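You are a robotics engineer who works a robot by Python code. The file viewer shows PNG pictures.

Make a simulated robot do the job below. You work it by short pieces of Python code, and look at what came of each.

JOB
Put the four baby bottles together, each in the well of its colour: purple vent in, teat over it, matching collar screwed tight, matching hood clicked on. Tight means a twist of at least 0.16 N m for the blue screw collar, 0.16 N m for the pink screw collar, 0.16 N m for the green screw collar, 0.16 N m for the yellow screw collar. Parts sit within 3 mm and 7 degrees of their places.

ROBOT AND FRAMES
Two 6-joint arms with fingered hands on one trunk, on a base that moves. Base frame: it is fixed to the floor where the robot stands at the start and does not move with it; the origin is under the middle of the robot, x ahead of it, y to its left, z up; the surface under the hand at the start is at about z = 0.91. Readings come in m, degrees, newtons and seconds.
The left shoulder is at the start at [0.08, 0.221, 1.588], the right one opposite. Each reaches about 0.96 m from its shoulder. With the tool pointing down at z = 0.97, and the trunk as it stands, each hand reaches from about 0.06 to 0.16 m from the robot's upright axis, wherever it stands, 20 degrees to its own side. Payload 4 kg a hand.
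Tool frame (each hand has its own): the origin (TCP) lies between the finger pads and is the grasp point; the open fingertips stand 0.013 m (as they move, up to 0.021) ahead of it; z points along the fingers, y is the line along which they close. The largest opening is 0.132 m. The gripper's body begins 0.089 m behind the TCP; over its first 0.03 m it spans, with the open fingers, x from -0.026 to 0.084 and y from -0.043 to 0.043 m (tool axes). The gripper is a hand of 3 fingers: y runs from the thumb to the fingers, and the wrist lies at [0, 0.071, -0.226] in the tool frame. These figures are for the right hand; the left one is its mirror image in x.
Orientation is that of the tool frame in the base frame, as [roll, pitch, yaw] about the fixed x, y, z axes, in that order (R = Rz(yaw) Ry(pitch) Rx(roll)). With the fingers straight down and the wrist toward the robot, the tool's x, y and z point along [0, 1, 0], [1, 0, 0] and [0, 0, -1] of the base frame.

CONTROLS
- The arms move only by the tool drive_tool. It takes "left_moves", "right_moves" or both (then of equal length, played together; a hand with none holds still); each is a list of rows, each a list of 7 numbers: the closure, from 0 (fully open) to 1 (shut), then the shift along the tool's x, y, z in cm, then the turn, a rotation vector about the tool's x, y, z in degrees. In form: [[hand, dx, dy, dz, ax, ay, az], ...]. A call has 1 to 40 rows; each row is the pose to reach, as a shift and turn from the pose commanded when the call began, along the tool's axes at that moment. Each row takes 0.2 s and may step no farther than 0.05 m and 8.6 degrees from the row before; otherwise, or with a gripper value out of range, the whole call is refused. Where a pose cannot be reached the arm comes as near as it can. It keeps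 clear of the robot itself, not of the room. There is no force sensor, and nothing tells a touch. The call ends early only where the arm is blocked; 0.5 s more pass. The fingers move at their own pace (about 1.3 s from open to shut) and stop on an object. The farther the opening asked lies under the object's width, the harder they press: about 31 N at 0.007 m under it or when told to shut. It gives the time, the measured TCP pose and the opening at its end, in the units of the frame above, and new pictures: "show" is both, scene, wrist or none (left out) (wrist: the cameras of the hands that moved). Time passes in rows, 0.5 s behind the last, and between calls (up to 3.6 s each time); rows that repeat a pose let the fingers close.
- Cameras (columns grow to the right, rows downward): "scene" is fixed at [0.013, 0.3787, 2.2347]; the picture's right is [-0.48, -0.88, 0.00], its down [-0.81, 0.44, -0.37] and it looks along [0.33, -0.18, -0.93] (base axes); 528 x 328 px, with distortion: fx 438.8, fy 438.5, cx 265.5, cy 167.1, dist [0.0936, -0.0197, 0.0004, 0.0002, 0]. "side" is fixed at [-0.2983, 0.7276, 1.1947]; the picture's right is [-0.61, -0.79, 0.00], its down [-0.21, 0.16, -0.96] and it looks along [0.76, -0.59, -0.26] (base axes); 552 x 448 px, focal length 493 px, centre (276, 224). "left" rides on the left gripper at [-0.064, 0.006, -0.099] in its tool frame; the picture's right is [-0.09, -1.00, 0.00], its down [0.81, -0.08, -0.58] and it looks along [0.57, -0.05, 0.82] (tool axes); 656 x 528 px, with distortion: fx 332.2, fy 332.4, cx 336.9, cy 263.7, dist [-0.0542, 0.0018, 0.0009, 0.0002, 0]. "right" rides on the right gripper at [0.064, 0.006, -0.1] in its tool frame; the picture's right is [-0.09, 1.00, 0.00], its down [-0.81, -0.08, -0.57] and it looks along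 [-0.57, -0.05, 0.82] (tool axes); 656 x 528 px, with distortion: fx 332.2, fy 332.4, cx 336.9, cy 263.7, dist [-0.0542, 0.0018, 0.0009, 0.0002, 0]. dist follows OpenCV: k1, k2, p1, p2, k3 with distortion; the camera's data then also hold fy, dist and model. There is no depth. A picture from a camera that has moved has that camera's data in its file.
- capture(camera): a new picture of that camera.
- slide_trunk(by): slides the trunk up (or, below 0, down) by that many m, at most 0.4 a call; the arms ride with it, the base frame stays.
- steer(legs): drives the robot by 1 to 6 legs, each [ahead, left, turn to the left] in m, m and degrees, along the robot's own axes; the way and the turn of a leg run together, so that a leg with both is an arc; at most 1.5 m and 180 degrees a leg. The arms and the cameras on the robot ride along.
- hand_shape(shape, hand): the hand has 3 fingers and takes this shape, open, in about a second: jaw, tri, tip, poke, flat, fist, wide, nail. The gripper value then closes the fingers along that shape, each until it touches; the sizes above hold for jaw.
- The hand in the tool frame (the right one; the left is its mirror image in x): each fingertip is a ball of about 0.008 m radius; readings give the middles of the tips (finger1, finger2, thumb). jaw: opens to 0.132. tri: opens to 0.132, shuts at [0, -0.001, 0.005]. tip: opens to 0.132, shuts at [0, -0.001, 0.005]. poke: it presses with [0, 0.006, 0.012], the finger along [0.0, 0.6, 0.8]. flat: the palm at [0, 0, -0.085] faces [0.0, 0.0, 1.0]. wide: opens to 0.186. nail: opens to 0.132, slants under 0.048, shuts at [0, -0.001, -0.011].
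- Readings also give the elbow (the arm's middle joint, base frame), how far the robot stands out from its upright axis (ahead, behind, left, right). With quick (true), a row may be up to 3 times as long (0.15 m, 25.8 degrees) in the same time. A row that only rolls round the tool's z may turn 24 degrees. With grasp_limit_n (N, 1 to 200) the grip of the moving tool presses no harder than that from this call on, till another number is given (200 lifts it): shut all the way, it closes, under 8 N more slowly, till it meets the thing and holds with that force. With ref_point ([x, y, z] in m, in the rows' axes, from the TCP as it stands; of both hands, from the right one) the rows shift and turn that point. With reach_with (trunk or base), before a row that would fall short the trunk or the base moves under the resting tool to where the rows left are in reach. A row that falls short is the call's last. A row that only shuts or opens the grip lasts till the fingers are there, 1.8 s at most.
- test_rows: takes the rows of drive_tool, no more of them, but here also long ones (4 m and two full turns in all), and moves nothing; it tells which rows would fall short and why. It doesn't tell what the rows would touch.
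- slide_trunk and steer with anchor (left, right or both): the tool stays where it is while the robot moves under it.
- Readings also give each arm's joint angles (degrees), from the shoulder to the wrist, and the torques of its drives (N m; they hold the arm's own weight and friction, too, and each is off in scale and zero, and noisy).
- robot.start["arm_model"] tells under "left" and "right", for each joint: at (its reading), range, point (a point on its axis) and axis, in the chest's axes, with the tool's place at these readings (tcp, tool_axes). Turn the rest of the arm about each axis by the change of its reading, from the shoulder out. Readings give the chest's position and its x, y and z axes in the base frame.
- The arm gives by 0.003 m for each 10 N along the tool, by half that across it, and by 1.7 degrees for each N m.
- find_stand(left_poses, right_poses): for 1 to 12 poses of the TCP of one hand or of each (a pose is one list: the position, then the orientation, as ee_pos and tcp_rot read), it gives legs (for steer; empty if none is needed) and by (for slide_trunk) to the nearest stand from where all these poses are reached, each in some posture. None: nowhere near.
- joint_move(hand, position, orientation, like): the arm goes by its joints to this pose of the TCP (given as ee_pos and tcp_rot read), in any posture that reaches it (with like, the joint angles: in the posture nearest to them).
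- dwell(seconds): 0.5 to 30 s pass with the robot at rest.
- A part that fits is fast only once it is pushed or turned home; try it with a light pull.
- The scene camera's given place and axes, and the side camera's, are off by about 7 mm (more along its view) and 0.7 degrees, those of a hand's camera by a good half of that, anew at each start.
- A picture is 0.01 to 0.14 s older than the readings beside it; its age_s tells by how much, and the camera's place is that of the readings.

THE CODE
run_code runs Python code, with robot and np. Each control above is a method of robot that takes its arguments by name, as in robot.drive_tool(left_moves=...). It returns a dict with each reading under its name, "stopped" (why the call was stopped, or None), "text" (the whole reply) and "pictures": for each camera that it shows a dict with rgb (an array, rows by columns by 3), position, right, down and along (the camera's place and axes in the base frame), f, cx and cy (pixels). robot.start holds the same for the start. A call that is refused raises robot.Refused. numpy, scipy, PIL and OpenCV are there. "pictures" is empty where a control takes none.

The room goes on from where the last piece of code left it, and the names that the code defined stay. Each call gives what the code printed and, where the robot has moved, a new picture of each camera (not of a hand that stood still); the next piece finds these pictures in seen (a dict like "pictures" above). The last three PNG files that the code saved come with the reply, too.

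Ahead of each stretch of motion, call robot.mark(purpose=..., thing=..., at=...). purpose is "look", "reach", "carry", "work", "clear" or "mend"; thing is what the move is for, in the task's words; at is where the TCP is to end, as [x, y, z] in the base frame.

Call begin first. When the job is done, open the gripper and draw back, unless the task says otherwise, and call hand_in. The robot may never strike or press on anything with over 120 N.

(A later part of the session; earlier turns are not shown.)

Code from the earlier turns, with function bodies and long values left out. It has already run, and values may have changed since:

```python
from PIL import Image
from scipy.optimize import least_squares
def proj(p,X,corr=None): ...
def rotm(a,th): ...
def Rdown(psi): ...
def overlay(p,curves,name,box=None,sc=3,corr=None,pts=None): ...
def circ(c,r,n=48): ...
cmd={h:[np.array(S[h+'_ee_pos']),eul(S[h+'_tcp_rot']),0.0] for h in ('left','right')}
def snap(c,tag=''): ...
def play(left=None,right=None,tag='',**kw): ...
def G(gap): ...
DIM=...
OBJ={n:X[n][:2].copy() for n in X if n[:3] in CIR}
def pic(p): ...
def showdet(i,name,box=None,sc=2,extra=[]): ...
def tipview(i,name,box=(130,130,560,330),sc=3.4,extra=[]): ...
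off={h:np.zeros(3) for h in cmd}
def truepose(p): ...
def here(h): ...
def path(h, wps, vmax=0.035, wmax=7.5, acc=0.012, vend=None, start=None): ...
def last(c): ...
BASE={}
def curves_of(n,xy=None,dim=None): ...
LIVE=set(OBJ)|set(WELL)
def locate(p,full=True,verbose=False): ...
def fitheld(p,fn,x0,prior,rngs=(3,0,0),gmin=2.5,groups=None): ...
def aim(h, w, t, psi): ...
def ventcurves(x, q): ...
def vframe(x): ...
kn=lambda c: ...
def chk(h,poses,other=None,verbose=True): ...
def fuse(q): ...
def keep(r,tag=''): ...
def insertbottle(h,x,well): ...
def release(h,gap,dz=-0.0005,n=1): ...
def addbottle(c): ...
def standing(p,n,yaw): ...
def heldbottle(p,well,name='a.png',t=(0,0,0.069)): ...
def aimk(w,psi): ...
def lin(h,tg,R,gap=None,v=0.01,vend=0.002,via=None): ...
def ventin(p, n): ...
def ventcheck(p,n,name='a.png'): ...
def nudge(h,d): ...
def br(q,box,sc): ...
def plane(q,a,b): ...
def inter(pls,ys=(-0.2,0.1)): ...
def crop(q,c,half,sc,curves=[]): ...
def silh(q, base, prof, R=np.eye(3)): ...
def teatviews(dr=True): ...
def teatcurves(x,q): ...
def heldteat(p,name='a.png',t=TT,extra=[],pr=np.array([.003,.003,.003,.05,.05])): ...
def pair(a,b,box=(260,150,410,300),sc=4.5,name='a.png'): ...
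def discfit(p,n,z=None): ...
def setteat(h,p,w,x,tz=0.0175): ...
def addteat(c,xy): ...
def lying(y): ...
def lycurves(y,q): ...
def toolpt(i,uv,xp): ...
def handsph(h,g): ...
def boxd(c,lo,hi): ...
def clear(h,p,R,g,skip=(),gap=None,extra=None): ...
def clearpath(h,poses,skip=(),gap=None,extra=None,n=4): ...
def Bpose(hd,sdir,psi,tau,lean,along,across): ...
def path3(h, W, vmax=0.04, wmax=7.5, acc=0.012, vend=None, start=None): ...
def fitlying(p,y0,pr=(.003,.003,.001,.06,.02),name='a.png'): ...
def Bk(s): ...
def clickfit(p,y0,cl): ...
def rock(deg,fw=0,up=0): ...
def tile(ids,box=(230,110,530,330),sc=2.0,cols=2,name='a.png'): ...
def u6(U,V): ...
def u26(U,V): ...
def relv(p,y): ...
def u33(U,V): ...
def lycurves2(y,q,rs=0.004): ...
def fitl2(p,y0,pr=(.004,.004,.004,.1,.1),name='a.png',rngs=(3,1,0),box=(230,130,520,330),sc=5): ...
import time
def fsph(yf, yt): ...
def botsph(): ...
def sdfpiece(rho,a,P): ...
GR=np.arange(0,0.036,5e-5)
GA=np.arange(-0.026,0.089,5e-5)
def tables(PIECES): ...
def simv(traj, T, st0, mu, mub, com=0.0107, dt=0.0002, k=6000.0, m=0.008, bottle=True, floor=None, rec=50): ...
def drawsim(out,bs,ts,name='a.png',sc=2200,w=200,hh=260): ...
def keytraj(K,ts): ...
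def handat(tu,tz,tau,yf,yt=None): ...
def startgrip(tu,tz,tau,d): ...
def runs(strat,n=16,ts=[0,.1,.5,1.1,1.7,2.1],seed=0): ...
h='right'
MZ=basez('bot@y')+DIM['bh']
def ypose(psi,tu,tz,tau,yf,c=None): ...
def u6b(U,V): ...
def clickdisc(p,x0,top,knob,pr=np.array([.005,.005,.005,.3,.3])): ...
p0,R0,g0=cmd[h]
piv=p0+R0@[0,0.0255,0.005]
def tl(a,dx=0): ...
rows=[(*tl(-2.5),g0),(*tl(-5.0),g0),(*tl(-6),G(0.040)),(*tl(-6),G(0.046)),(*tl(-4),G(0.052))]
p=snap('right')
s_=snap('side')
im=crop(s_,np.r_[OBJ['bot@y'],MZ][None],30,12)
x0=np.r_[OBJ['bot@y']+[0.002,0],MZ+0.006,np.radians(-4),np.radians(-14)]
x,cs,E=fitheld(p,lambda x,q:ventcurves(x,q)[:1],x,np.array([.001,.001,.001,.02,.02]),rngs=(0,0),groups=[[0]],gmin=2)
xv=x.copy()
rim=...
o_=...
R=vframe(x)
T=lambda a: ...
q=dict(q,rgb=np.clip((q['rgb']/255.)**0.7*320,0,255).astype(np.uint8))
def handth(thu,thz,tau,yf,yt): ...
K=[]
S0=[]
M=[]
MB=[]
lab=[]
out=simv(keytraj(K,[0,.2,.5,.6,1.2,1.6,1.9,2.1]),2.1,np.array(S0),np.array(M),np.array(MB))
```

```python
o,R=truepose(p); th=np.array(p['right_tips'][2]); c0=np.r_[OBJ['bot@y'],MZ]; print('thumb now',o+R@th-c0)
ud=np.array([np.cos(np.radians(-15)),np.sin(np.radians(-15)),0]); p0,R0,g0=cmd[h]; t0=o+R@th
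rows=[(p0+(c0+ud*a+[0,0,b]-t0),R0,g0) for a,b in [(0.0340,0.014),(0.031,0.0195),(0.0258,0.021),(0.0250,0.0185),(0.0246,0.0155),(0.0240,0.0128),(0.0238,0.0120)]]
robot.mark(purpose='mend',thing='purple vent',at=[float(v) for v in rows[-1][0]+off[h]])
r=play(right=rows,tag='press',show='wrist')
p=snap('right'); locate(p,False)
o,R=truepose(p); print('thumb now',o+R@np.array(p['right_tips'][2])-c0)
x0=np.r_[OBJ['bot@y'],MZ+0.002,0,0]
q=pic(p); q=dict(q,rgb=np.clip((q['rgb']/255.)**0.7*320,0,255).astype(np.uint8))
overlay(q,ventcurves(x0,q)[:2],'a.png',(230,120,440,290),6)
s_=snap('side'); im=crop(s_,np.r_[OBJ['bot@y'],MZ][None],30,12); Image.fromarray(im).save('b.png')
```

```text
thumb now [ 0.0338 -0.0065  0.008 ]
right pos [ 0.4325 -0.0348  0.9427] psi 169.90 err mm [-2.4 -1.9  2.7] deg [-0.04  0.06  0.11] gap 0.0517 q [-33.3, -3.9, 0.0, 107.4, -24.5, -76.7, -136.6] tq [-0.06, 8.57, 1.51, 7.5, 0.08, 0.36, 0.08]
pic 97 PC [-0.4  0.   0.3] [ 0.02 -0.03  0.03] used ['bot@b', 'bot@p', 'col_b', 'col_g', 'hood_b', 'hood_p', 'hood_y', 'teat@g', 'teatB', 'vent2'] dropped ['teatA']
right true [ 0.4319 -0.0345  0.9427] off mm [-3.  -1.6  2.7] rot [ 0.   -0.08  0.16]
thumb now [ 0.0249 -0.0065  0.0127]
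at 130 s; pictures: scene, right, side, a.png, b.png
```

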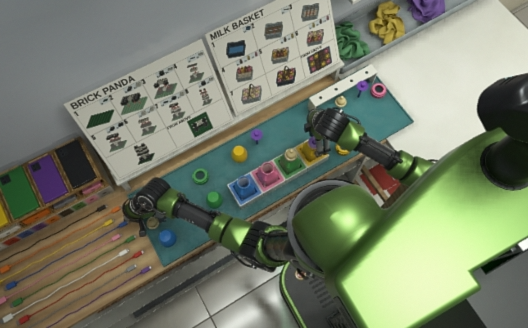

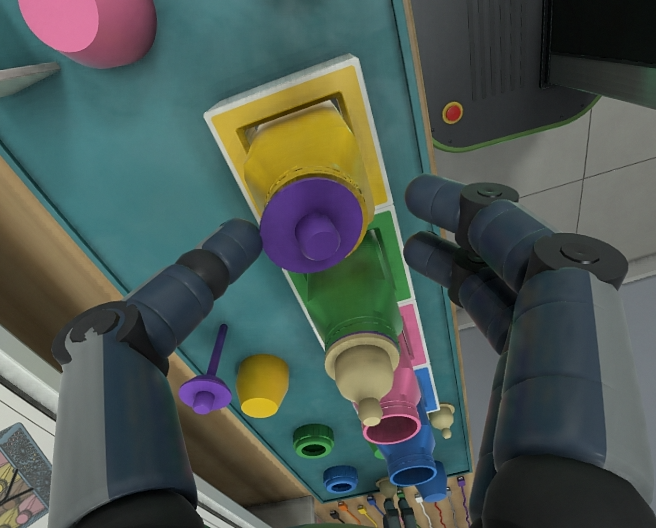

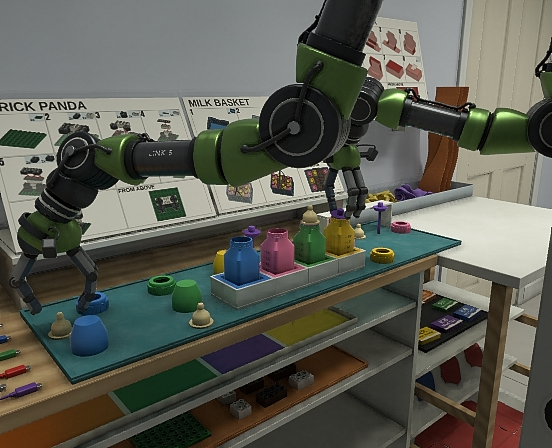

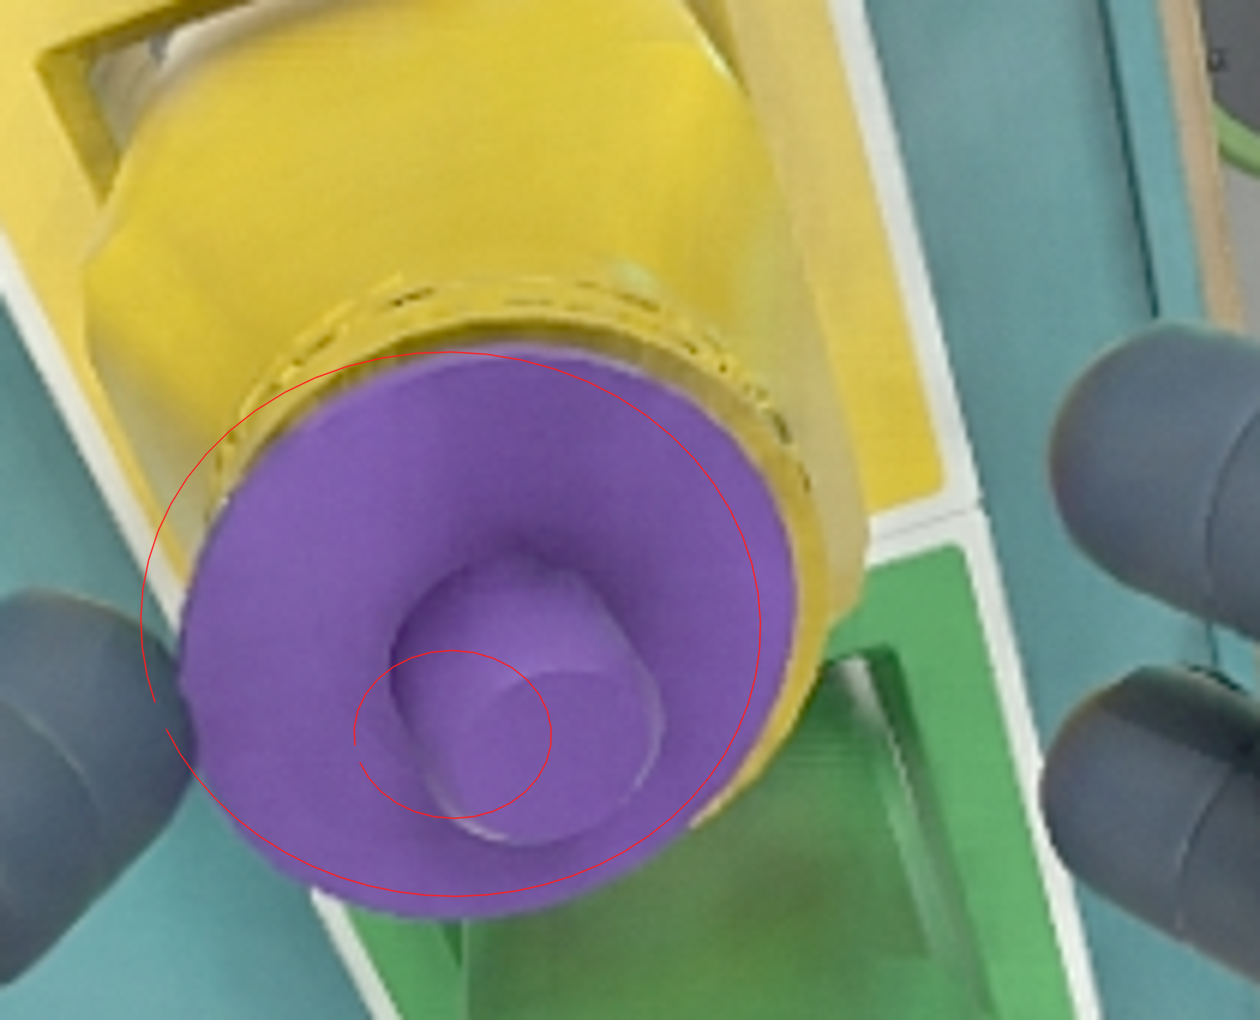

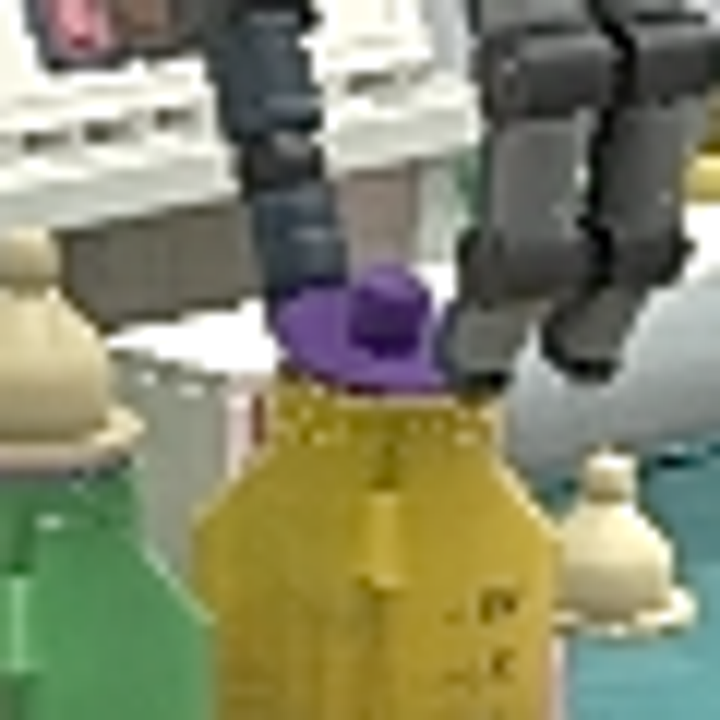

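```python
o,R=truepose(p); th=np.array(p['right_tips'][2]); p0,R0,g0=cmd[h]; t0=o+R@th
rows=[(p0+(c0+ud*a+[0,0,b]-t0),R0,g0) for a,b in [(0.0275,0.017),(0.026,0.023),(0.0215,0.0245),(0.0190,0.0225)]]
robot.mark(purpose='mend',thing='purple vent',at=[float(v) for v in rows[-1][0]+off[h]])
r=play(right=rows,tag='press2',show='wrist')
p=snap('right'); locate(p,False)
o,R=truepose(p); print('thumb now',o+R@np.array(p['right_tips'][2])-c0)
x,cs,E=fitheld(p,lambda x,q:ventcurves(x,q)[:1],xv,np.array([.002,.002,.0005,.02,.02]),rngs=(3,0),groups=[[0]],gmin=2)
print('disc rel mouth',np.round(1e3*(x[:3]-c0),1),'tilt',np.degrees(x[3:]))
q=pic(p); q=dict(q,rgb=np.clip((q['rgb']/255.)**0.7*320,0,255).astype(np.uint8))
overlay(q,cs+curves_of('bot@y')[1:],'a.png',(230,120,440,290),6,None,E);
```

```text
right pos [ 0.4228 -0.0317  0.951 ] psi 169.90 err mm [-5.6 -0.4  1.2] deg [-0.04  0.06  0.11] gap 0.0516 q [-34.2, -4.5, 0.0, 109.5, -24.7, -78.5, -136.5] tq [-0.66, 7.7, 1.81, 7.79, -0.12, 0.4, 0.12]
pic 100 PC [ 0.6 -1.5  0.2] [-0.01 -0.06  0.01] used ['bot@p', 'col_b', 'col_g', 'hood_b', 'hood_p', 'hood_y', 'teat@g', 'teatA', 'teatB', 'vent2'] dropped ['bot@b']
right true [ 0.4242 -0.0332  0.952 ] off mm [-4.2 -2.   2.2] rot [-0.02 -0.03  0.17]
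thumb now [ 0.0161 -0.0048  0.0221]
fit rms px [(0, 41, 0.23)]
disc rel mouth [ 1.5 -0.9  5. ] tilt [ -1.9783 -12.5783]
at 131 s; pictures: scene, right, side, a.png
```

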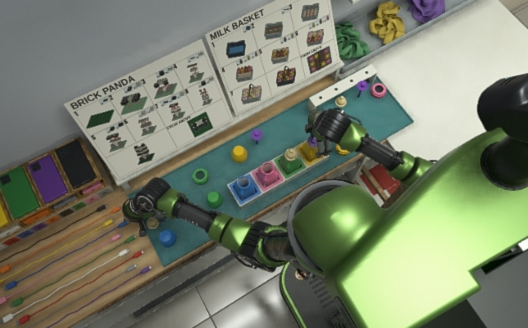

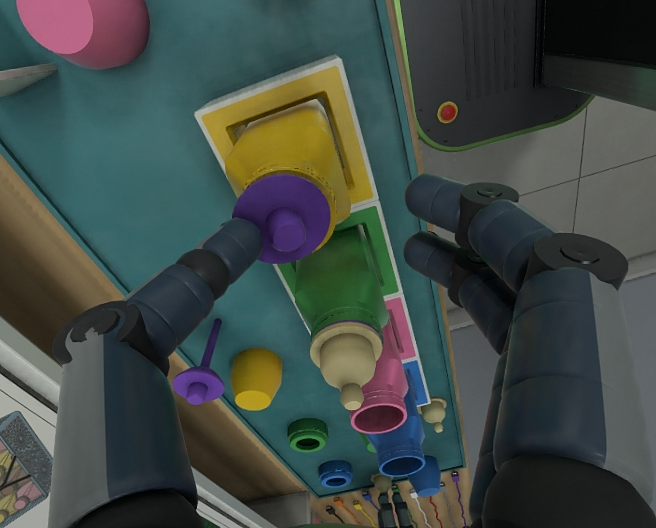

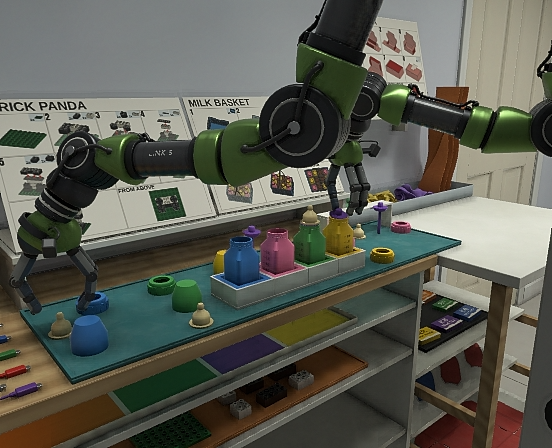

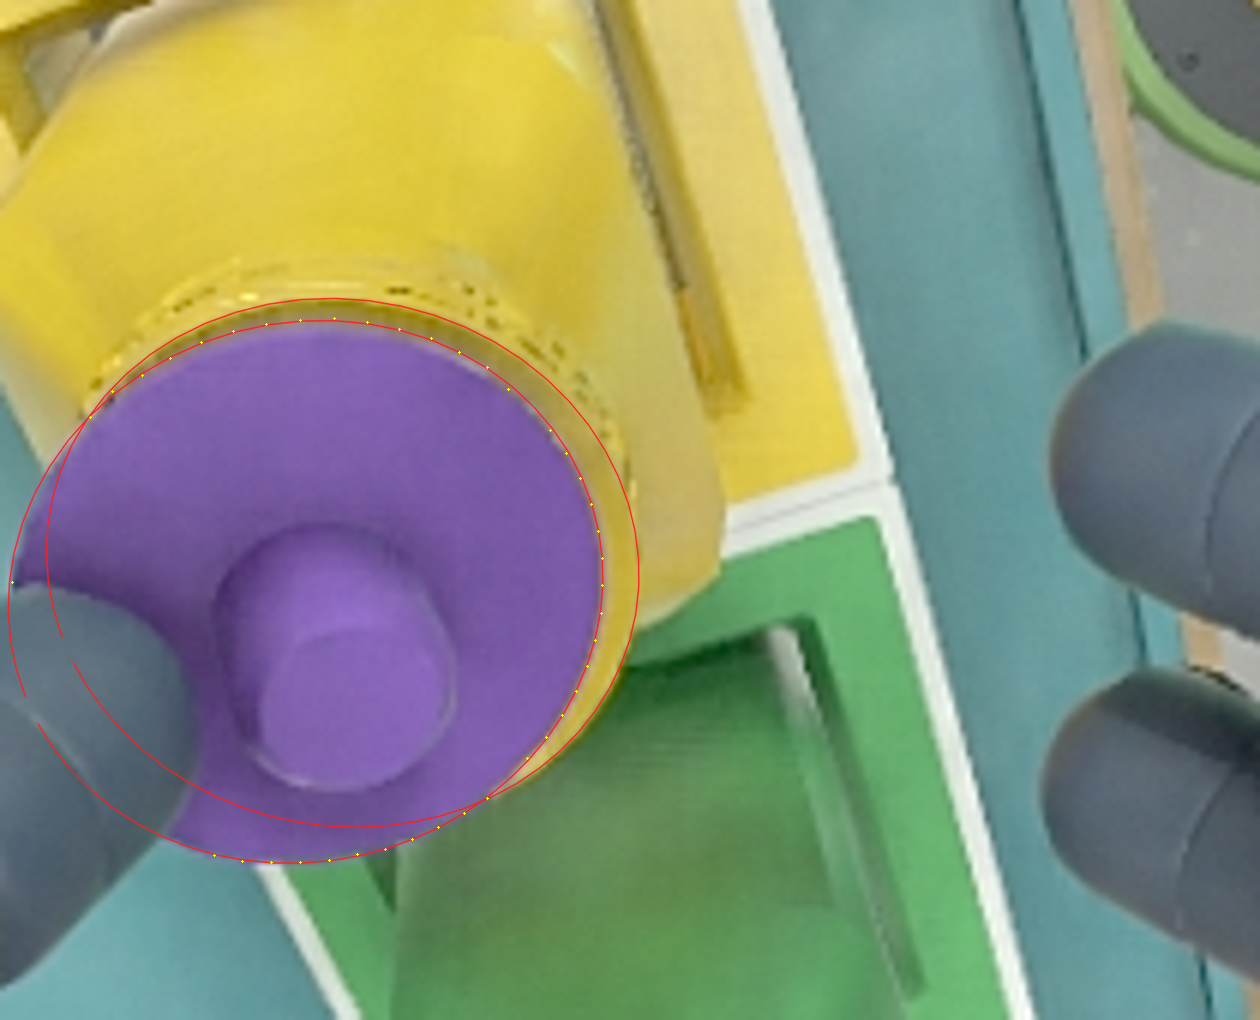

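```python
o,R=truepose(p); th=np.array(p['right_tips'][2]); p0,R0,g0=cmd[h]; t0=o+R@th
ud=np.array([np.cos(np.radians(-13)),np.sin(np.radians(-13)),0])
rows=[(p0+(c0+ud*a+[0,0,b]-t0),R0,g0) for a,b in [(0.0200,0.020),(0.0202,0.017),(0.0202,0.0145),(0.0202,0.0122)]]
robot.mark(purpose='mend',thing='purple vent',at=[float(v) for v in rows[-1][0]+off[h]])
r=play(right=rows,tag='press3',show='wrist')
p=snap('right'); locate(p,False)
o,R=truepose(p); print('thumb now',o+R@np.array(p['right_tips'][2])-c0)
x,cs,E=fitheld(p,lambda x,q:ventcurves(x,q)[:1],np.r_[c0+[0,0,.002],0,0],np.array([.002,.002,.002,.1,.1]),rngs=(3,0),groups=[[0]],gmin=2)
print('disc rel mouth',np.round(1e3*(x[:3]-c0),1),'tilt',np.degrees(x[3:]))
q=pic(p); q=dict(q,rgb=np.clip((q['rgb']/255.)**0.7*320,0,255).astype(np.uint8))
overlay(q,cs,'a.png',(210,120,420,290),6,None,E)
s_=snap('side'); im=crop(s_,np.r_[OBJ['bot@y'],MZ][None],30,12); Image.fromarray(im).save('b.png')
```

```text
right pos [ 0.4289 -0.0335  0.9421] psi 169.89 err mm [-3.  -2.5  2.2] deg [-0.14  0.08  0.11] gap 0.0516 q [-33.8, -4.2, 0.0, 107.6, -24.7, -76.8, -136.2] tq [-0.17, 6.71, 0.84, 7.61, -0.23, 0.41, 0.13]
pic 102 PC [-0.2  0.6 -1. ] [ 0.05 -0.07  0.05] used ['bot@p', 'col_b', 'col_g', 'hood_b', 'hood_p', 'hood_y', 'teat@g', 'teatA', 'teatB', 'vent2'] dropped ['bot@b']
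right true [ 0.4292 -0.0335  0.9417] off mm [-2.8 -2.5  1.9] rot [-0.02 -0.03  0.19]
thumb now [ 0.0211 -0.005   0.0119]
fit rms px [(0, 41, 0.23)]
disc rel mouth [0.5 0.1 1.3] tilt [ 2.6424 -0.0034]
at 132 s; pictures: scene, right, side, a.png, b.png
```

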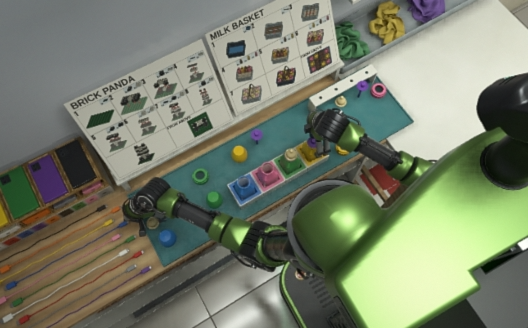

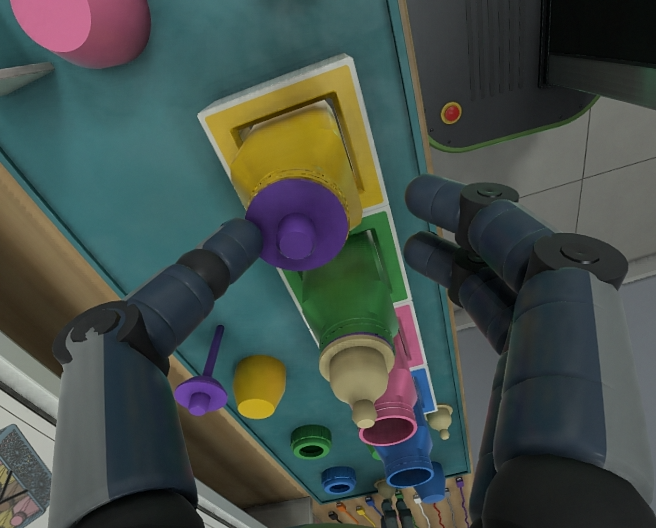

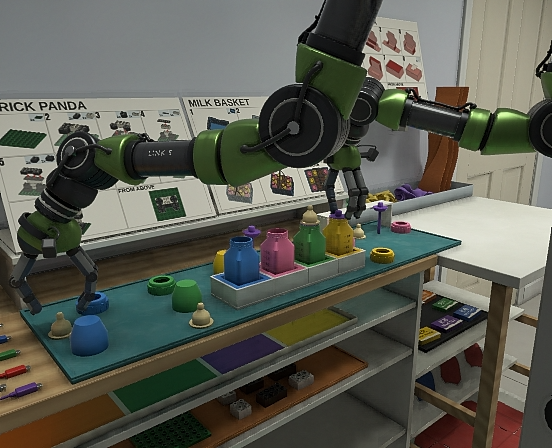

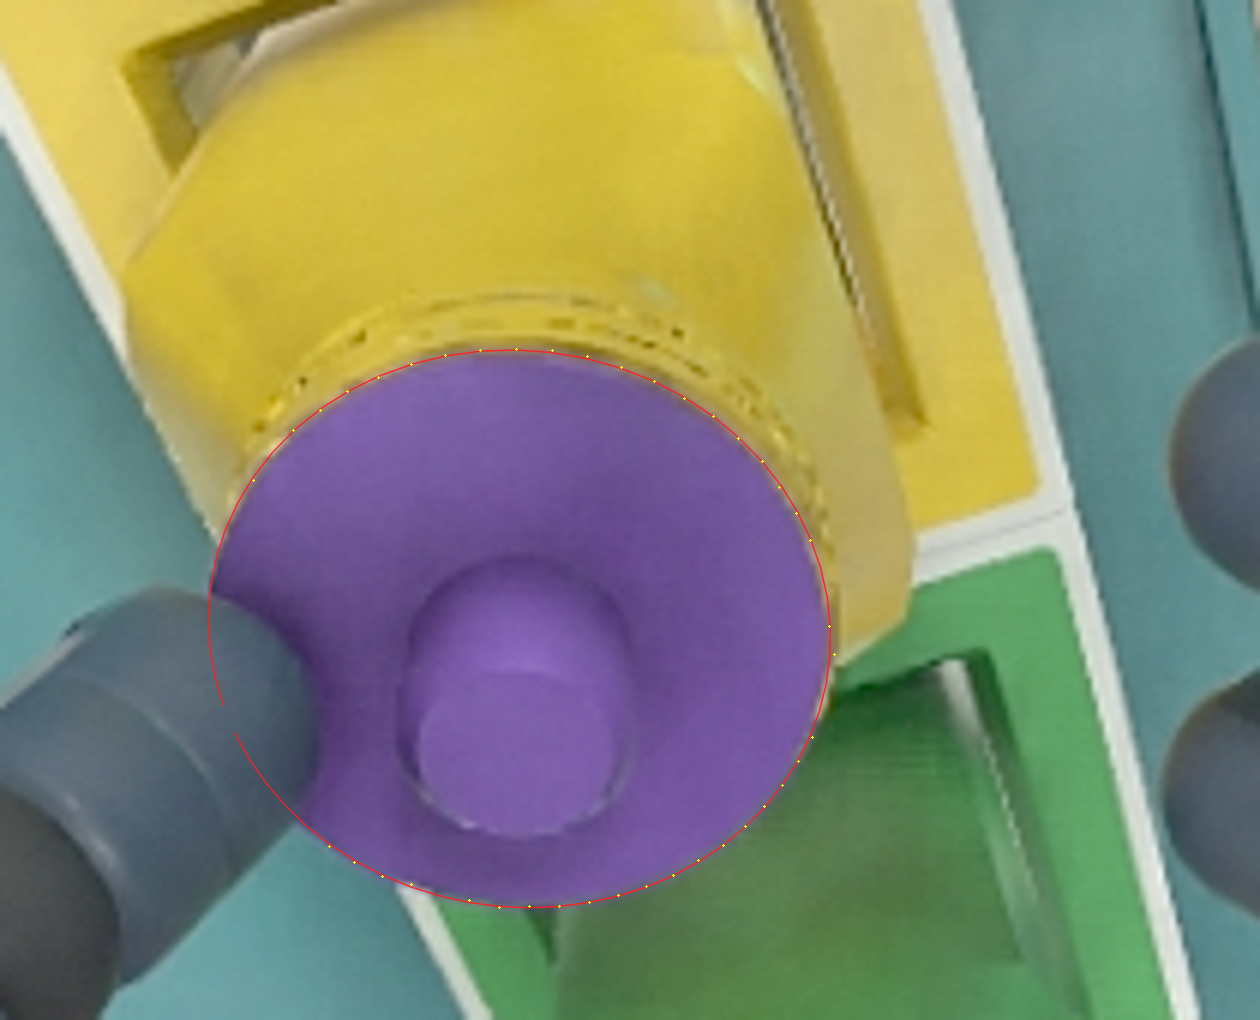

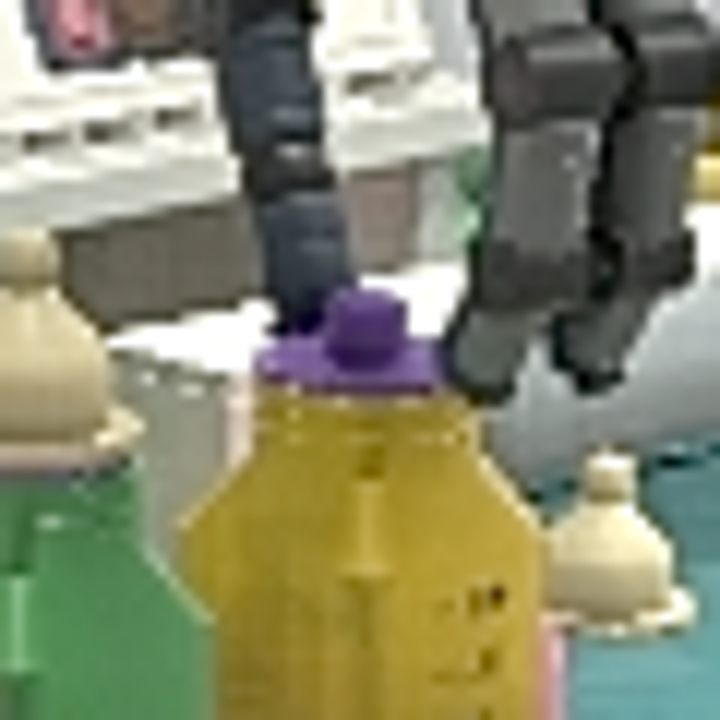

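```python
def addvent(c,xy):
    LIVE.discard('bot@'+c); OBJ['vent@'+c]=np.array(xy[:2]); BASE['vent@'+c]=('wf','vs'); OBJ['obs@'+c]=np.array(xy[:2]); BASE['obs@'+c]=('wf',); LIVE.update(['vent@'+c,'obs@'+c])
addvent('y',x)
rng=np.random.default_rng(2)
K=[];S0=[];M=[];MB=[];lab=[]
# pick-up: disc top at z=0, floor at -0.075; a = depth of the tip centres under the disc top
for a in (0.012,0.015,0.018):
  for yf in (0.0185,0.0205,0.022):
    for k in range(6):
        du=rng.normal(0,.001); dz=rng.normal(0,.001); dg=rng.normal(0,.0005); yc=yf-np.sqrt((yf+0.0035)**2-0.012**2)  # centre of the three tips
        cu=0.0012+du; z=-a+0.005+dz
        k0=[-cu,z,0,0.030,0.031]; k1=[-cu,z,0,yf+dg,yf+dg+.001]; k2=[-cu,z+0.02,0,yf+dg,yf+dg+.001]; k3=[-cu+0.05,z+0.04,0,yf+dg,yf+dg+.001]
        K.append([k0,k1,k1,k2,k3,k3]); S0.append([0,0,0]); M.append(rng.uniform(.6,1.2)); MB.append(.7); lab.append((a,yf))
out=simv(keytraj(K,[0,.4,.6,1.2,1.5,1.8]),1.8,np.array(S0,float),np.array(M),np.array(MB),bottle=False,floor=-0.075)
E=out[-1][0]; KK=np.array(K)
for i in range(0,len(lab),6): print(lab[i],'u',np.round((E[i:i+6,0]-KK[i:i+6,-1,0])*1e3,1),'z',np.round((E[i:i+6,1]-KK[i:i+6,-1,1])*1e3,1),'tilt',np.round(np.degrees(E[i:i+6,2])))
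drawsim(out,[6,24,30,42],[1,5,8,12,15,18,24])
```

```text
(0.012, 0.0185) u [ 3.9 -1.5  3.9  1.5  3.8  1.2] z [11.7 -0.5 11.   8.3 11.3  7.3] tilt [ 7. 42.  7. -2.  7. -1.]
(0.012, 0.0205) u [ 1.8  2.   1.9  1.8  1.8 -1.1] z [ 6.5  8.6  6.8  7.   6.5 -3.8] tilt [-1. -1.  1.  1.  1. 43.]
(0.012, 0.022) u [2.2 1.7 2.5 1.8 2.6 2.4] z [6.6 5.8 7.1 7.3 8.3 6.2] tilt [-0. -0.  2. -2.  1.  1.]
(0.015, 0.0185) u [1.9 3.9 3.7 5.8 6.  2. ] z [ 9.7 11.3 10.9 11.9 11.7 10.2] tilt [-1.  7.  6. 29. 27. -1.]
(0.015, 0.0205) u [2.5 2.6 2.4 2.  2.1 2.1] z [9.4 9.1 7.8 8.5 9.8 8.2] tilt [ 1.  1.  1. -0. -1. -1.]
(0.015, 0.022) u [2.2 2.1 1.9 2.4 2.  2. ] z [7.4 7.8 7.7 7.9 7.4 7.2] tilt [-0. -1. -2.  1. -2. -1.]
(0.018, 0.0185) u [2.6 3.2 3.2 3.1 3.1 2.4] z [11.4 10.8 11.9 11.2 12.1 11.9] tilt [-0.  4.  2.  2.  1. -1.]
(0.018, 0.0205) u [2.7 2.5 3.  2.5 2.2 2.9] z [ 8.9  9.6  9.   9.8  8.3 10.3] tilt [ 1.  0.  3. -0. -0.  3.]
(0.018, 0.022) u [2.6 3.1 1.7 1.9 2.5 2.3] z [7.9 7.9 7.5 7.  6.3 6.8] tilt [ 1.  4. -3. -2.  2. -0.]
at 132 s; pictures: a.png
```

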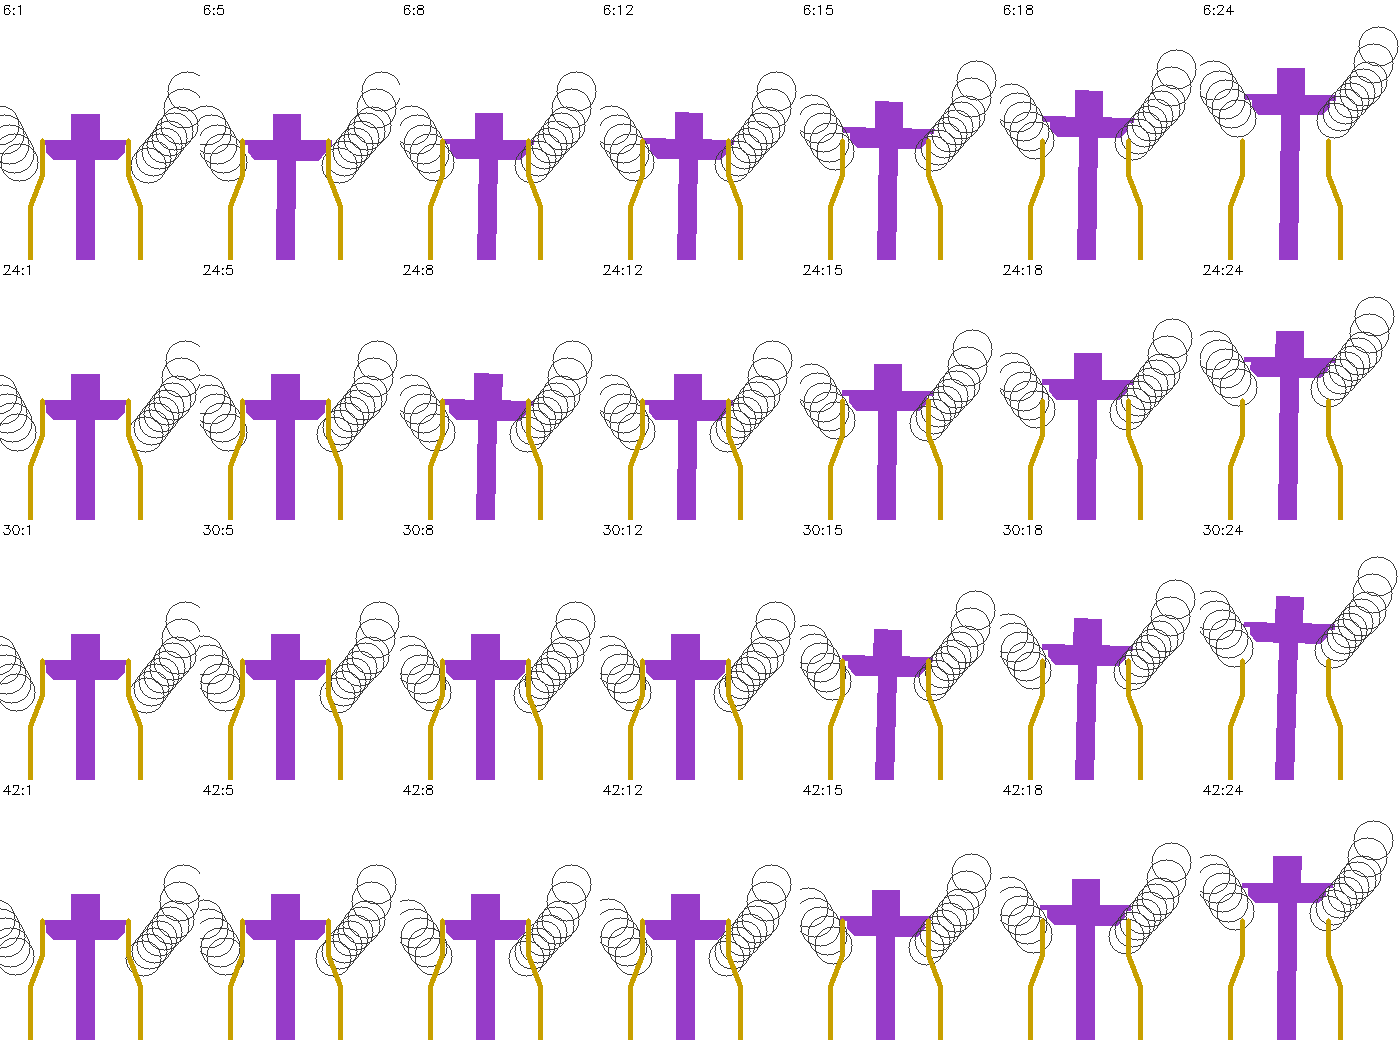

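```python
RIM=np.array([(0.0196*np.cos(t),0.0196*np.sin(t),-0.0013,0.0013,0.6) for t in np.radians(np.arange(0,360,12))])
def sim3(traj,T,pos0,ax0,mu,mub,com=0.0107,dt=2e-4,k=6000.,m=0.008,bottle=True,floor=None,TAB=TAB):
    # world: x = tool x, y = tool y, z up. traj(t)->(x,y,z,tau,yf,yt)
    B=len(pos0); I=m*0.019**2; com=np.broadcast_to(com,(B,)); s=np.array(ax0,float); c=np.array(pos0,float)+com[:,None]*s; v=np.zeros((B,3)); w=np.zeros((B,3)); mub=np.broadcast_to(mub,(B,))
    def world(t):
        x,u,z,ta,yf,yt=traj(t); S=fsph(yf,yt); S[:,:9,4]/=2; S2=S[:,:7].copy(); S2[...,2]*=-1; S=np.concatenate([S[:,:7],S[:,9:],S2],1); cs,sn=np.cos(ta)[:,None],np.sin(ta)[:,None]
        W=np.stack([x[:,None]+S[...,2],u[:,None]+S[...,0]*cs-S[...,1]*sn,z[:,None]-S[...,0]*sn-S[...,1]*cs,S[...,3],S[...,4]],-1)
        return np.concatenate([W,np.broadcast_to(RIM,(B,)+RIM.shape)],1) if bottle else W
    W0=world(0); nS=W0.shape[1]; MU=np.where(np.arange(nS)[None]<19,np.broadcast_to(mu,(B,))[:,None],mub[:,None]); FT=np.zeros((B,nS,4,3)); out=[]; sub=25; N=int(T/dt/sub); cd=1.0
    for it in range(N):
        W1=world((it+1)*sub*dt); VS=(W1-W0)[...,:3]/(sub*dt)
        for j in range(sub):
            r=W0[...,:3]+VS*(j*dt)-c[:,None]; a=np.einsum('bij,bj->bi',r,s); rad=r-a[...,None]*s[:,None]; rho=np.sqrt(np.einsum('bij,bij->bi',rad,rad))+1e-9
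            fi=np.clip(rho/5e-5,0,len(GR)-1.01); fj=np.clip((a+com[:,None]-GA[0])/5e-5,0,len(GA)-1.01); ii=fi.astype(int); jj=fj.astype(int); D=TAB[ii,jj]
            pen=W0[...,3:4]-(D[...,0]+5e-5*(D[...,1]*(fi-ii)[...,None]+D[...,2]*(fj-jj)[...,None])); b,q,e=np.nonzero(pen>0); F=np.zeros((B,3)); Tq=np.zeros((B,3)); FN=np.zeros_like(FT)
            if len(b):
                d=D[b,q,e]; nv=(d[:,1]/rho[b,q])[:,None]*rad[b,q]+d[:,2:3]*s[b]; rc=r[b,q]-nv*W0[b,q,3:4]; vr=v[b]+np.cross(w[b],rc)-VS[b,q]; vn=(vr*nv).sum(1); wt=W0[b,q,4]
                fn=np.maximum(wt*(k*pen[b,q,e]+cd*vn),0); vt=vr-vn[:,None]*nv; ft=FT[b,q,e]; ft=ft-(ft*nv).sum(1)[:,None]*nv-(wt*k*dt)[:,None]*vt; lim=MU[b,q]*fn
                ft*=np.minimum(1,lim/(np.linalg.norm(ft,axis=1)+1e-12))[:,None]; FN[b,q,e]=ft; f=ft-0.5*cd*wt[:,None]*vt; f*=np.minimum(1,lim/(np.linalg.norm(f,axis=1)+1e-12))[:,None]; f-=fn[:,None]*nv; tq=np.cross(rc,f)
                for i in range(3): F[:,i]=np.bincount(b,f[:,i],B); Tq[:,i]=np.bincount(b,tq[:,i],B)
            FT=FN
            if bottle:
                rt=s*(0.073-com)[:,None]; tp=c+rt; vt=v+np.cross(w,rt); rr=np.hypot(tp[:,0],tp[:,1])+1e-9; n=np.c_[tp[:,:2]/rr[:,None],0*rr]; pe=rr+0.004-np.interp(-tp[:,2],[0.016,0.030],[0.0185,0.024]); vn=(vt*n).sum(1)
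                fn=np.where((pe>0)&(pe<0.003)&(tp[:,2]<-0.004),np.maximum(2000*pe+0.5*vn,0),0); f=-2*(vt-vn[:,None]*n); f*=np.minimum(1,mub*fn/(np.linalg.norm(f,axis=1)+1e-12))[:,None]; f-=fn[:,None]*n; F+=f; Tq+=np.cross(rt,f)
            if floor is not None:
                rt=s*(0.075-com)[:,None]; sh=-s*np.array([1,1,0]); rt=rt+0.004*sh/(np.linalg.norm(sh,axis=1)[:,None]+0.002); tp=c+rt; vt=v+np.cross(w,rt); fn=np.where(tp[:,2]<floor,np.maximum(2000*(floor-tp[:,2])-vt[:,2],0),0)
                f=-2*vt*[1,1,0]; f*=np.minimum(1,mub*fn/(np.linalg.norm(f,axis=1)+1e-12))[:,None]; f[:,2]=fn; F+=f; Tq+=np.cross(rt,f)
            v+=dt*(F/m+[0,0,-9.81]); w+=dt*Tq/I; w*=1-dt*2; c+=dt*v; s+=dt*np.cross(w,s); s/=np.linalg.norm(s,axis=1)[:,None]
        W0=W1
        if it%10==0 or it==N-1: out.append((c-com[:,None]*s,s.copy()))
    return out
def smooth(f,w=0.25):
    return lambda t:np.mean([f(max(t-d,0)) for d in np.linspace(0,w,9)],0)
rng=np.random.default_rng(3); K=[];M=[];CM=[];lab=[]
for a in (0.018,):
  for yf in (0.019,0.0205,0.022,0.0235):
    for k in range(12):
        dx,du,dz=rng.normal(0,.0012,3); dg=rng.normal(0,.0006); y=-0.002+du; z=-a+0.005+dz; g=[yf+dg,yf+dg+.001]
        K.append([[dx,y,z,0,0.030,0.031],[dx,y,z,0]+g,[dx,y,z,0]+g,[dx,y,z+.012,0]+g,[dx,y,z+.04,0]+g,[dx+.06,y,z+.06,0]+g,[dx+.06,y,z+.06,0]+g]); M.append(rng.uniform(.6,1.2)); CM.append(rng.uniform(.005,.013)); lab.append((a,yf))
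KK=np.array(K); t0=time.time(); out=sim3(smooth(keytraj(K,[0,.3,.5,1.0,1.3,1.6,2.1])),2.1,np.zeros((len(K),3)),np.tile([0,0,-1.],(len(K),1)),np.array(M),.7,np.array(CM),bottle=False,floor=-0.075); print(time.time()-t0)
P,S_=out[-1]; Pr=(P-KK[:,-1,:3])*1e3
for i in range(0,len(lab),12): print(lab[i],'\n x',np.round(Pr[i:i+12,0],1),'\n y',np.round(Pr[i:i+12,1],1),'\n z',np.round(Pr[i:i+12,2],1),'\n tilt',np.round(np.degrees(np.arccos(-S_[i:i+12,2]))))
```

```text
12.135191679000854
(0.018, 0.019) 
 x [-1.2  1.9  0.2 -0.9  0.2  0.9  3.2  0.2 -0.2  0.2  1.7 -0.8] 
 y [2.8 2.  2.7 2.3 3.2 2.4 1.8 2.7 2.4 2.8 2.2 2.2] 
 z [11.6  8.5 11.5 10.  11.1 10.8 12.6 11.2 11.9 12.7 10.8 11.6] 
 tilt [ 4. 10.  1.  4.  3.  5.  9.  1.  2.  1.  8.  5.]
(0.018, 0.0205) 
 x [-1.2  0.1 -0.2  0.6  0.   0.3 -0.2  0.6  0.8 -0.8  0.1 -0.3] 
 y [2.5 2.6 2.5 2.2 2.1 2.2 1.7 2.  2.3 2.  2.4 2.3] 
 z [10.   8.6  9.6  8.7  9.   9.   8.   8.3  8.7  8.6  8.7  8.8] 
 tilt [6. 1. 1. 2. 1. 1. 3. 3. 3. 4. 1. 1.]
(0.018, 0.022) 
 x [ 0.2 -0.4  0.7  0.2  0.4 -1.5 -1.   0.7  0.4 -0.2  1.7 -0.1] 
 y [2.4 2.1 2.2 2.1 2.2 2.  1.6 2.1 2.5 2.1 1.8 2.4] 
 z [6.9 8.5 7.7 6.  6.4 6.9 7.6 6.  8.3 7.1 7.  7.9] 
 tilt [1. 2. 4. 1. 2. 7. 6. 2. 2. 2. 8. 0.]
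(0.018, 0.0235) 
 x [ 0.1  1.2  1.1 -0.   0.1  0.1 -0.2  1.3 -0.4 -0.9  0.4 -0.5] 
 y [2.1 1.8 1.9 2.  2.  1.7 1.6 1.6 1.6 1.7 1.9 2.1] 
 z [5.4 7.  6.9 4.6 4.9 5.3 4.7 5.4 4.  4.6 5.5 4.2] 
 tilt [1. 6. 5. 1. 1. 2. 2. 8. 3. 6. 2. 3.]
at 132 s; pictures: none, as the robot has not moved
```

```python
def relsim(strats,n=20,seed=5):
    rng=np.random.default_rng(seed); var=[(*rng.normal(0,.0008,3),rng.normal(0,.0005),rng.uniform(.6,1.2),rng.uniform(.4,.9),rng.uniform(.005,.013),*rng.normal(0,.04,2)) for _ in range(n)]
    K=[];P0=[];A0=[];M=[];MB=[];CM=[]; ts=np.arange(0,1.61,0.1)
    for nm,fn in strats.items():
        for dx,du,dz,dg,mu,mb,cm,tx,ty in var:
            K.append([[dx,du+k[0],dz+k[1],0,k[2]+dg,k[2]+dg+.001] for k in [fn(max(t-0.3,0)) for t in ts]]); k=fn(0)
            P0.append([dx,du+k[0]+0.0022,dz+k[1]+0.0105-dg]); a=np.array([tx,ty,-1]); A0.append(a/np.linalg.norm(a)); M.append(mu); MB.append(mb); CM.append(cm)
    t0=time.time(); out=sim3(keytraj(K,ts),1.6,np.array(P0),np.array(A0),np.array(M),np.array(MB),np.array(CM)); P,S_=out[-1]
    for i,nm in enumerate(strats):
        e=P[i*n:(i+1)*n]; seat=(e[:,2]<0.0028)&(e[:,2]>0); print(nm,'seated',seat.sum(),'others',np.round(e[~seat]*1e3,1).tolist())
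    print(time.time()-t0)
I_=np.interp
relsim({'fast':lambda t:(-0.002,0.016,min(0.0212+0.05*t,0.034)),
        'slow':lambda t:(-0.002,0.016,min(0.0212+0.012*t,0.034)),
        'slow+sink':lambda t:(-0.0015,I_(t,[0,.3,.7],[0.016,0.0155,0.012]),min(0.0212+0.012*t,0.034)),
        'mid,y-1':lambda t:(-0.001,0.016,min(0.0212+0.025*t,0.034))})
```

```text
fast seated 19 others [[-1.5, -0.4, 4.1]]
slow seated 19 others [[0.1, -1.0, 3.8]]
slow+sink seated 19 others [[-0.3, -2.2, 4.4]]
mid,y-1 seated 20 others []
32.673113107681274
at 132 s; pictures: none, as the robot has not moved
```

```python
h='right'
TVC=np.array([0,0.0018,-0.013])  # disc top in the tool frame when the fingers close under it
w4=np.r_[OBJ['vent4'],DIM['Z0']+DIM['vh']]
for ps in (90,96,100,104,108):
    D=clear(h,aim(h,w4,TVC,ps),Rdown(ps),G(0.048)); print(ps,[(k,round(1e3*v,1)) for k,v in sorted(D.items(),key=lambda a:a[1])[:4]])
ps=100; hv=aim(h,w4,TVC+[0,0,0.036],ps); o=here(h)
rows=path(h,[(o+[0.002,0,0.035],168,0.050,0.02,0.02),(hv+[-0.005,0.02,0.045],ps+5,0.048,0.03,0.045),(hv,ps,0.048,0,0.02)],vmax=0.045)
chk(h,rows); clearpath(h,rows[1:])
```

```text
90 [('rack', -4.9), ('vent4', 10.9), ('teatD', 31.1), ('col_p', 32.1)]
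96 [('rack', -0.5), ('vent4', 10.9), ('teatD', 30.6), ('col_p', 33.0)]
100 [('rack', 1.5), ('vent4', 10.9), ('teatD', 30.5), ('col_p', 33.7)]
104 [('rack', -1.4), ('vent4', 10.9), ('teatD', 30.6), ('col_p', 34.5)]
108 [('rack', -4.3), ('vent4', 10.9), ('teatD', 30.9), ('col_p', 35.5)]
right 16 rows; joint margin 27 at 11 arm gap 0.237 q end [   2.   14.    0.   78.  -39.  -84. -101.]
clear mm [('vent@y', 8.1), ('obs@y', 14.1), ('rack', 14.3), ('vent4', 15.3)]
at 132 s; pictures: none, as the robot has not moved
```

```python
robot.mark(purpose='reach',thing='purple vent',at=[float(v) for v in aim(h,w4,TVC,ps)])
r=play(right=rows,tag='overv4',show='wrist')
p=last('right'); locate(p,False); w=ventin(p,'vent4'); print(w-w4)
showdet(p['id'],'a.png',None,2)
```

```text
right pos [ 0.5575 -0.3131  0.9063] psi 99.70 err mm [-4.7 -4.4  1.1] deg [-0.19 -0.26 -0.11] gap 0.0479 q [2.7, 12.8, 0.0, 80.7, -39.1, -84.5, -101.7] tq [-0.53, 13.66, 1.59, 8.07, -0.32, 0.31, 0.13]
pic 104 PC [ 0.8  1.3 -0.1] [0.12 0.02 0.02] used ['col_p', 'hole3', 'teatD', 'vent4'] dropped []
right true [ 0.5586 -0.3119  0.9066] off mm [-3.5 -3.2  1.4] rot [ 0.   -0.22 -0.01]
fit rms px [(0, 46, 0.19)]
vent4 disc [ 0.5592 -0.3093  0.8838] in tool [-0.0009  0.0024  0.0228]
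[ 0.0001  0.     -0.0003]
at 136 s; pictures: scene, right, side, a.png
```

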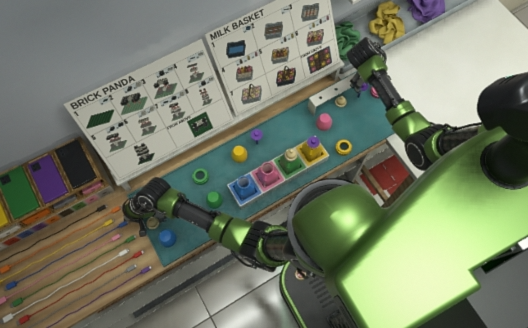

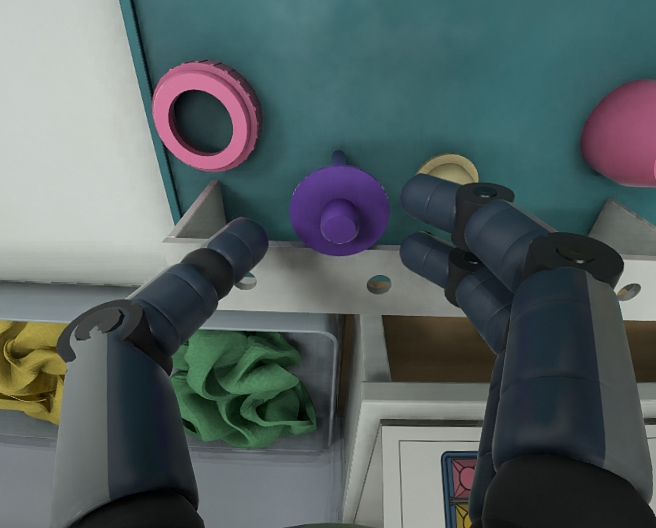

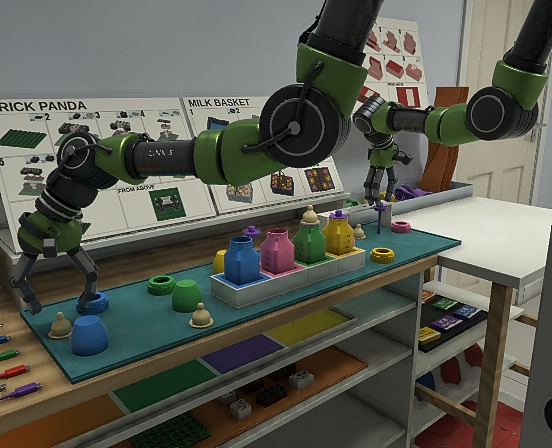

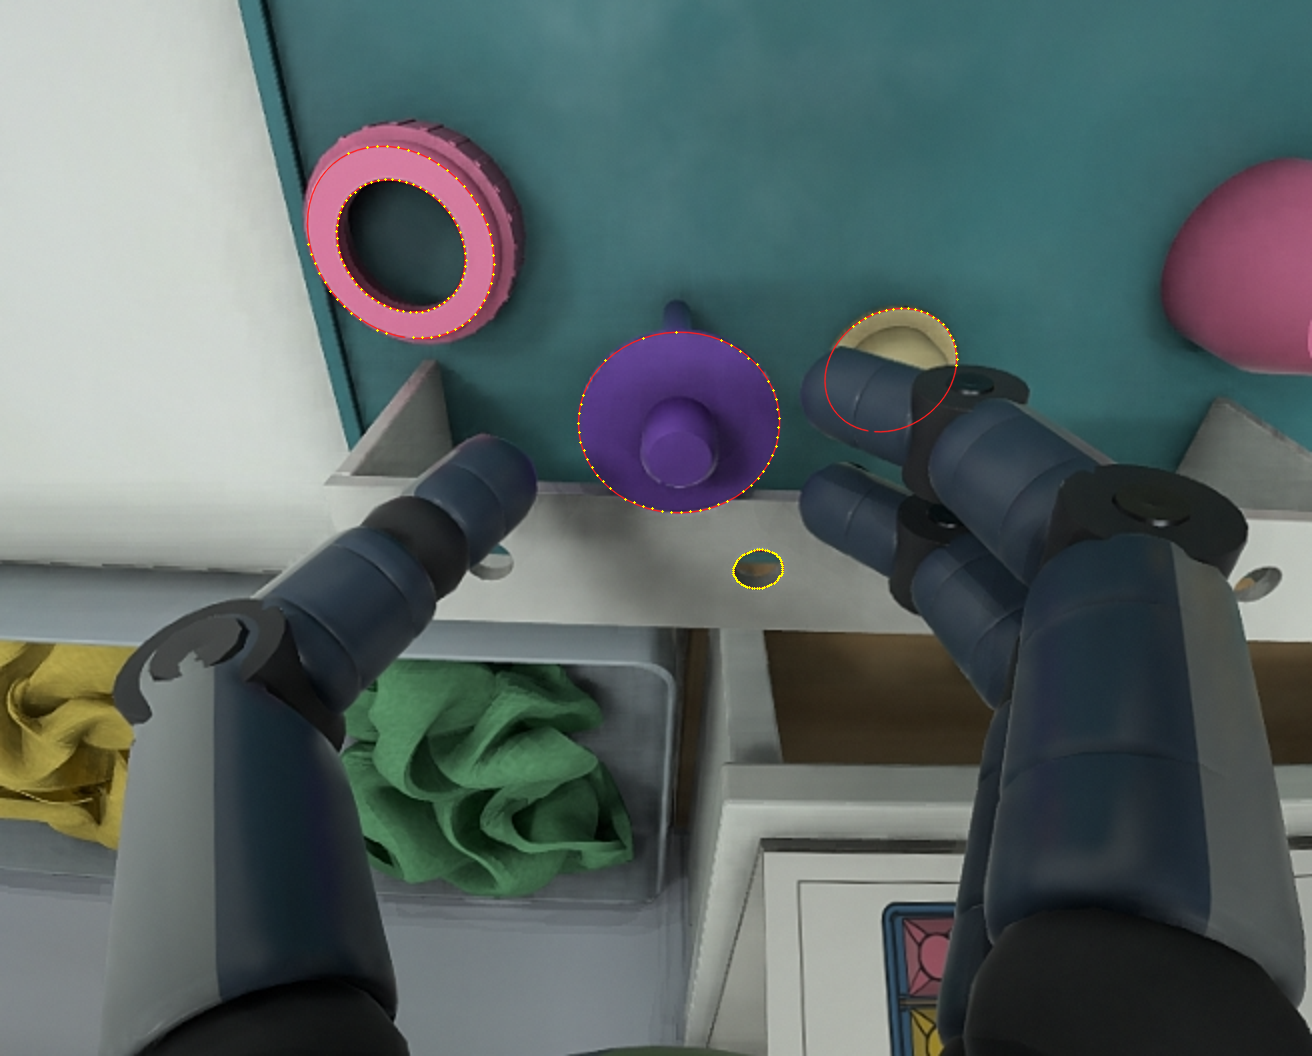

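```python
tg=aim(h,w,TVC+[-0.0012,0,0],100)
rows=lin(h,tg,Rdown(100),0.048,v=0.012,via=0.4); print(len(rows)); clearpath(h,rows)
r=play(right=rows,tag='atv4',show='wrist')
p=last('right'); locate(p,False); w2=ventin(p,'vent4'); print(w2-w)
tipview(p['id'],'a.png',(200,130,500,330),4,extra=curves_of('vent4'));
```

```text
4
clear mm [('rack', 2.5), ('vent4', 4.3), ('teatD', 30.6), ('col_p', 33.1)]
right pos [ 0.5574 -0.309   0.87  ] psi 99.70 err mm [-4.5 -0.9  0.6] deg [-0.08 -0.33 -0.31] gap 0.0479 q [2.5, 13.4, 0.0, 73.8, -39.6, -79.8, -97.6] tq [-0.78, 13.07, 1.42, 7.6, -0.3, 0.17, 0.1]
pic 105 PC [ 0.2 -0.2  0.3] [ 0.07 -0.05  0.09] used ['col_p', 'hole3', 'hole4', 'vent4'] dropped []
right true [ 0.5582 -0.3099  0.8705] off mm [-3.7 -1.8  1.1] rot [ 0.08 -0.33 -0.19]
fit rms px [(0, 43, 0.17)]
vent4 disc [ 0.5593 -0.3094  0.8838] in tool [-0.0012  0.0004 -0.0133]
[ 0.0001 -0.      0.    ]
at 138 s; pictures: scene, right, side, a.png
```

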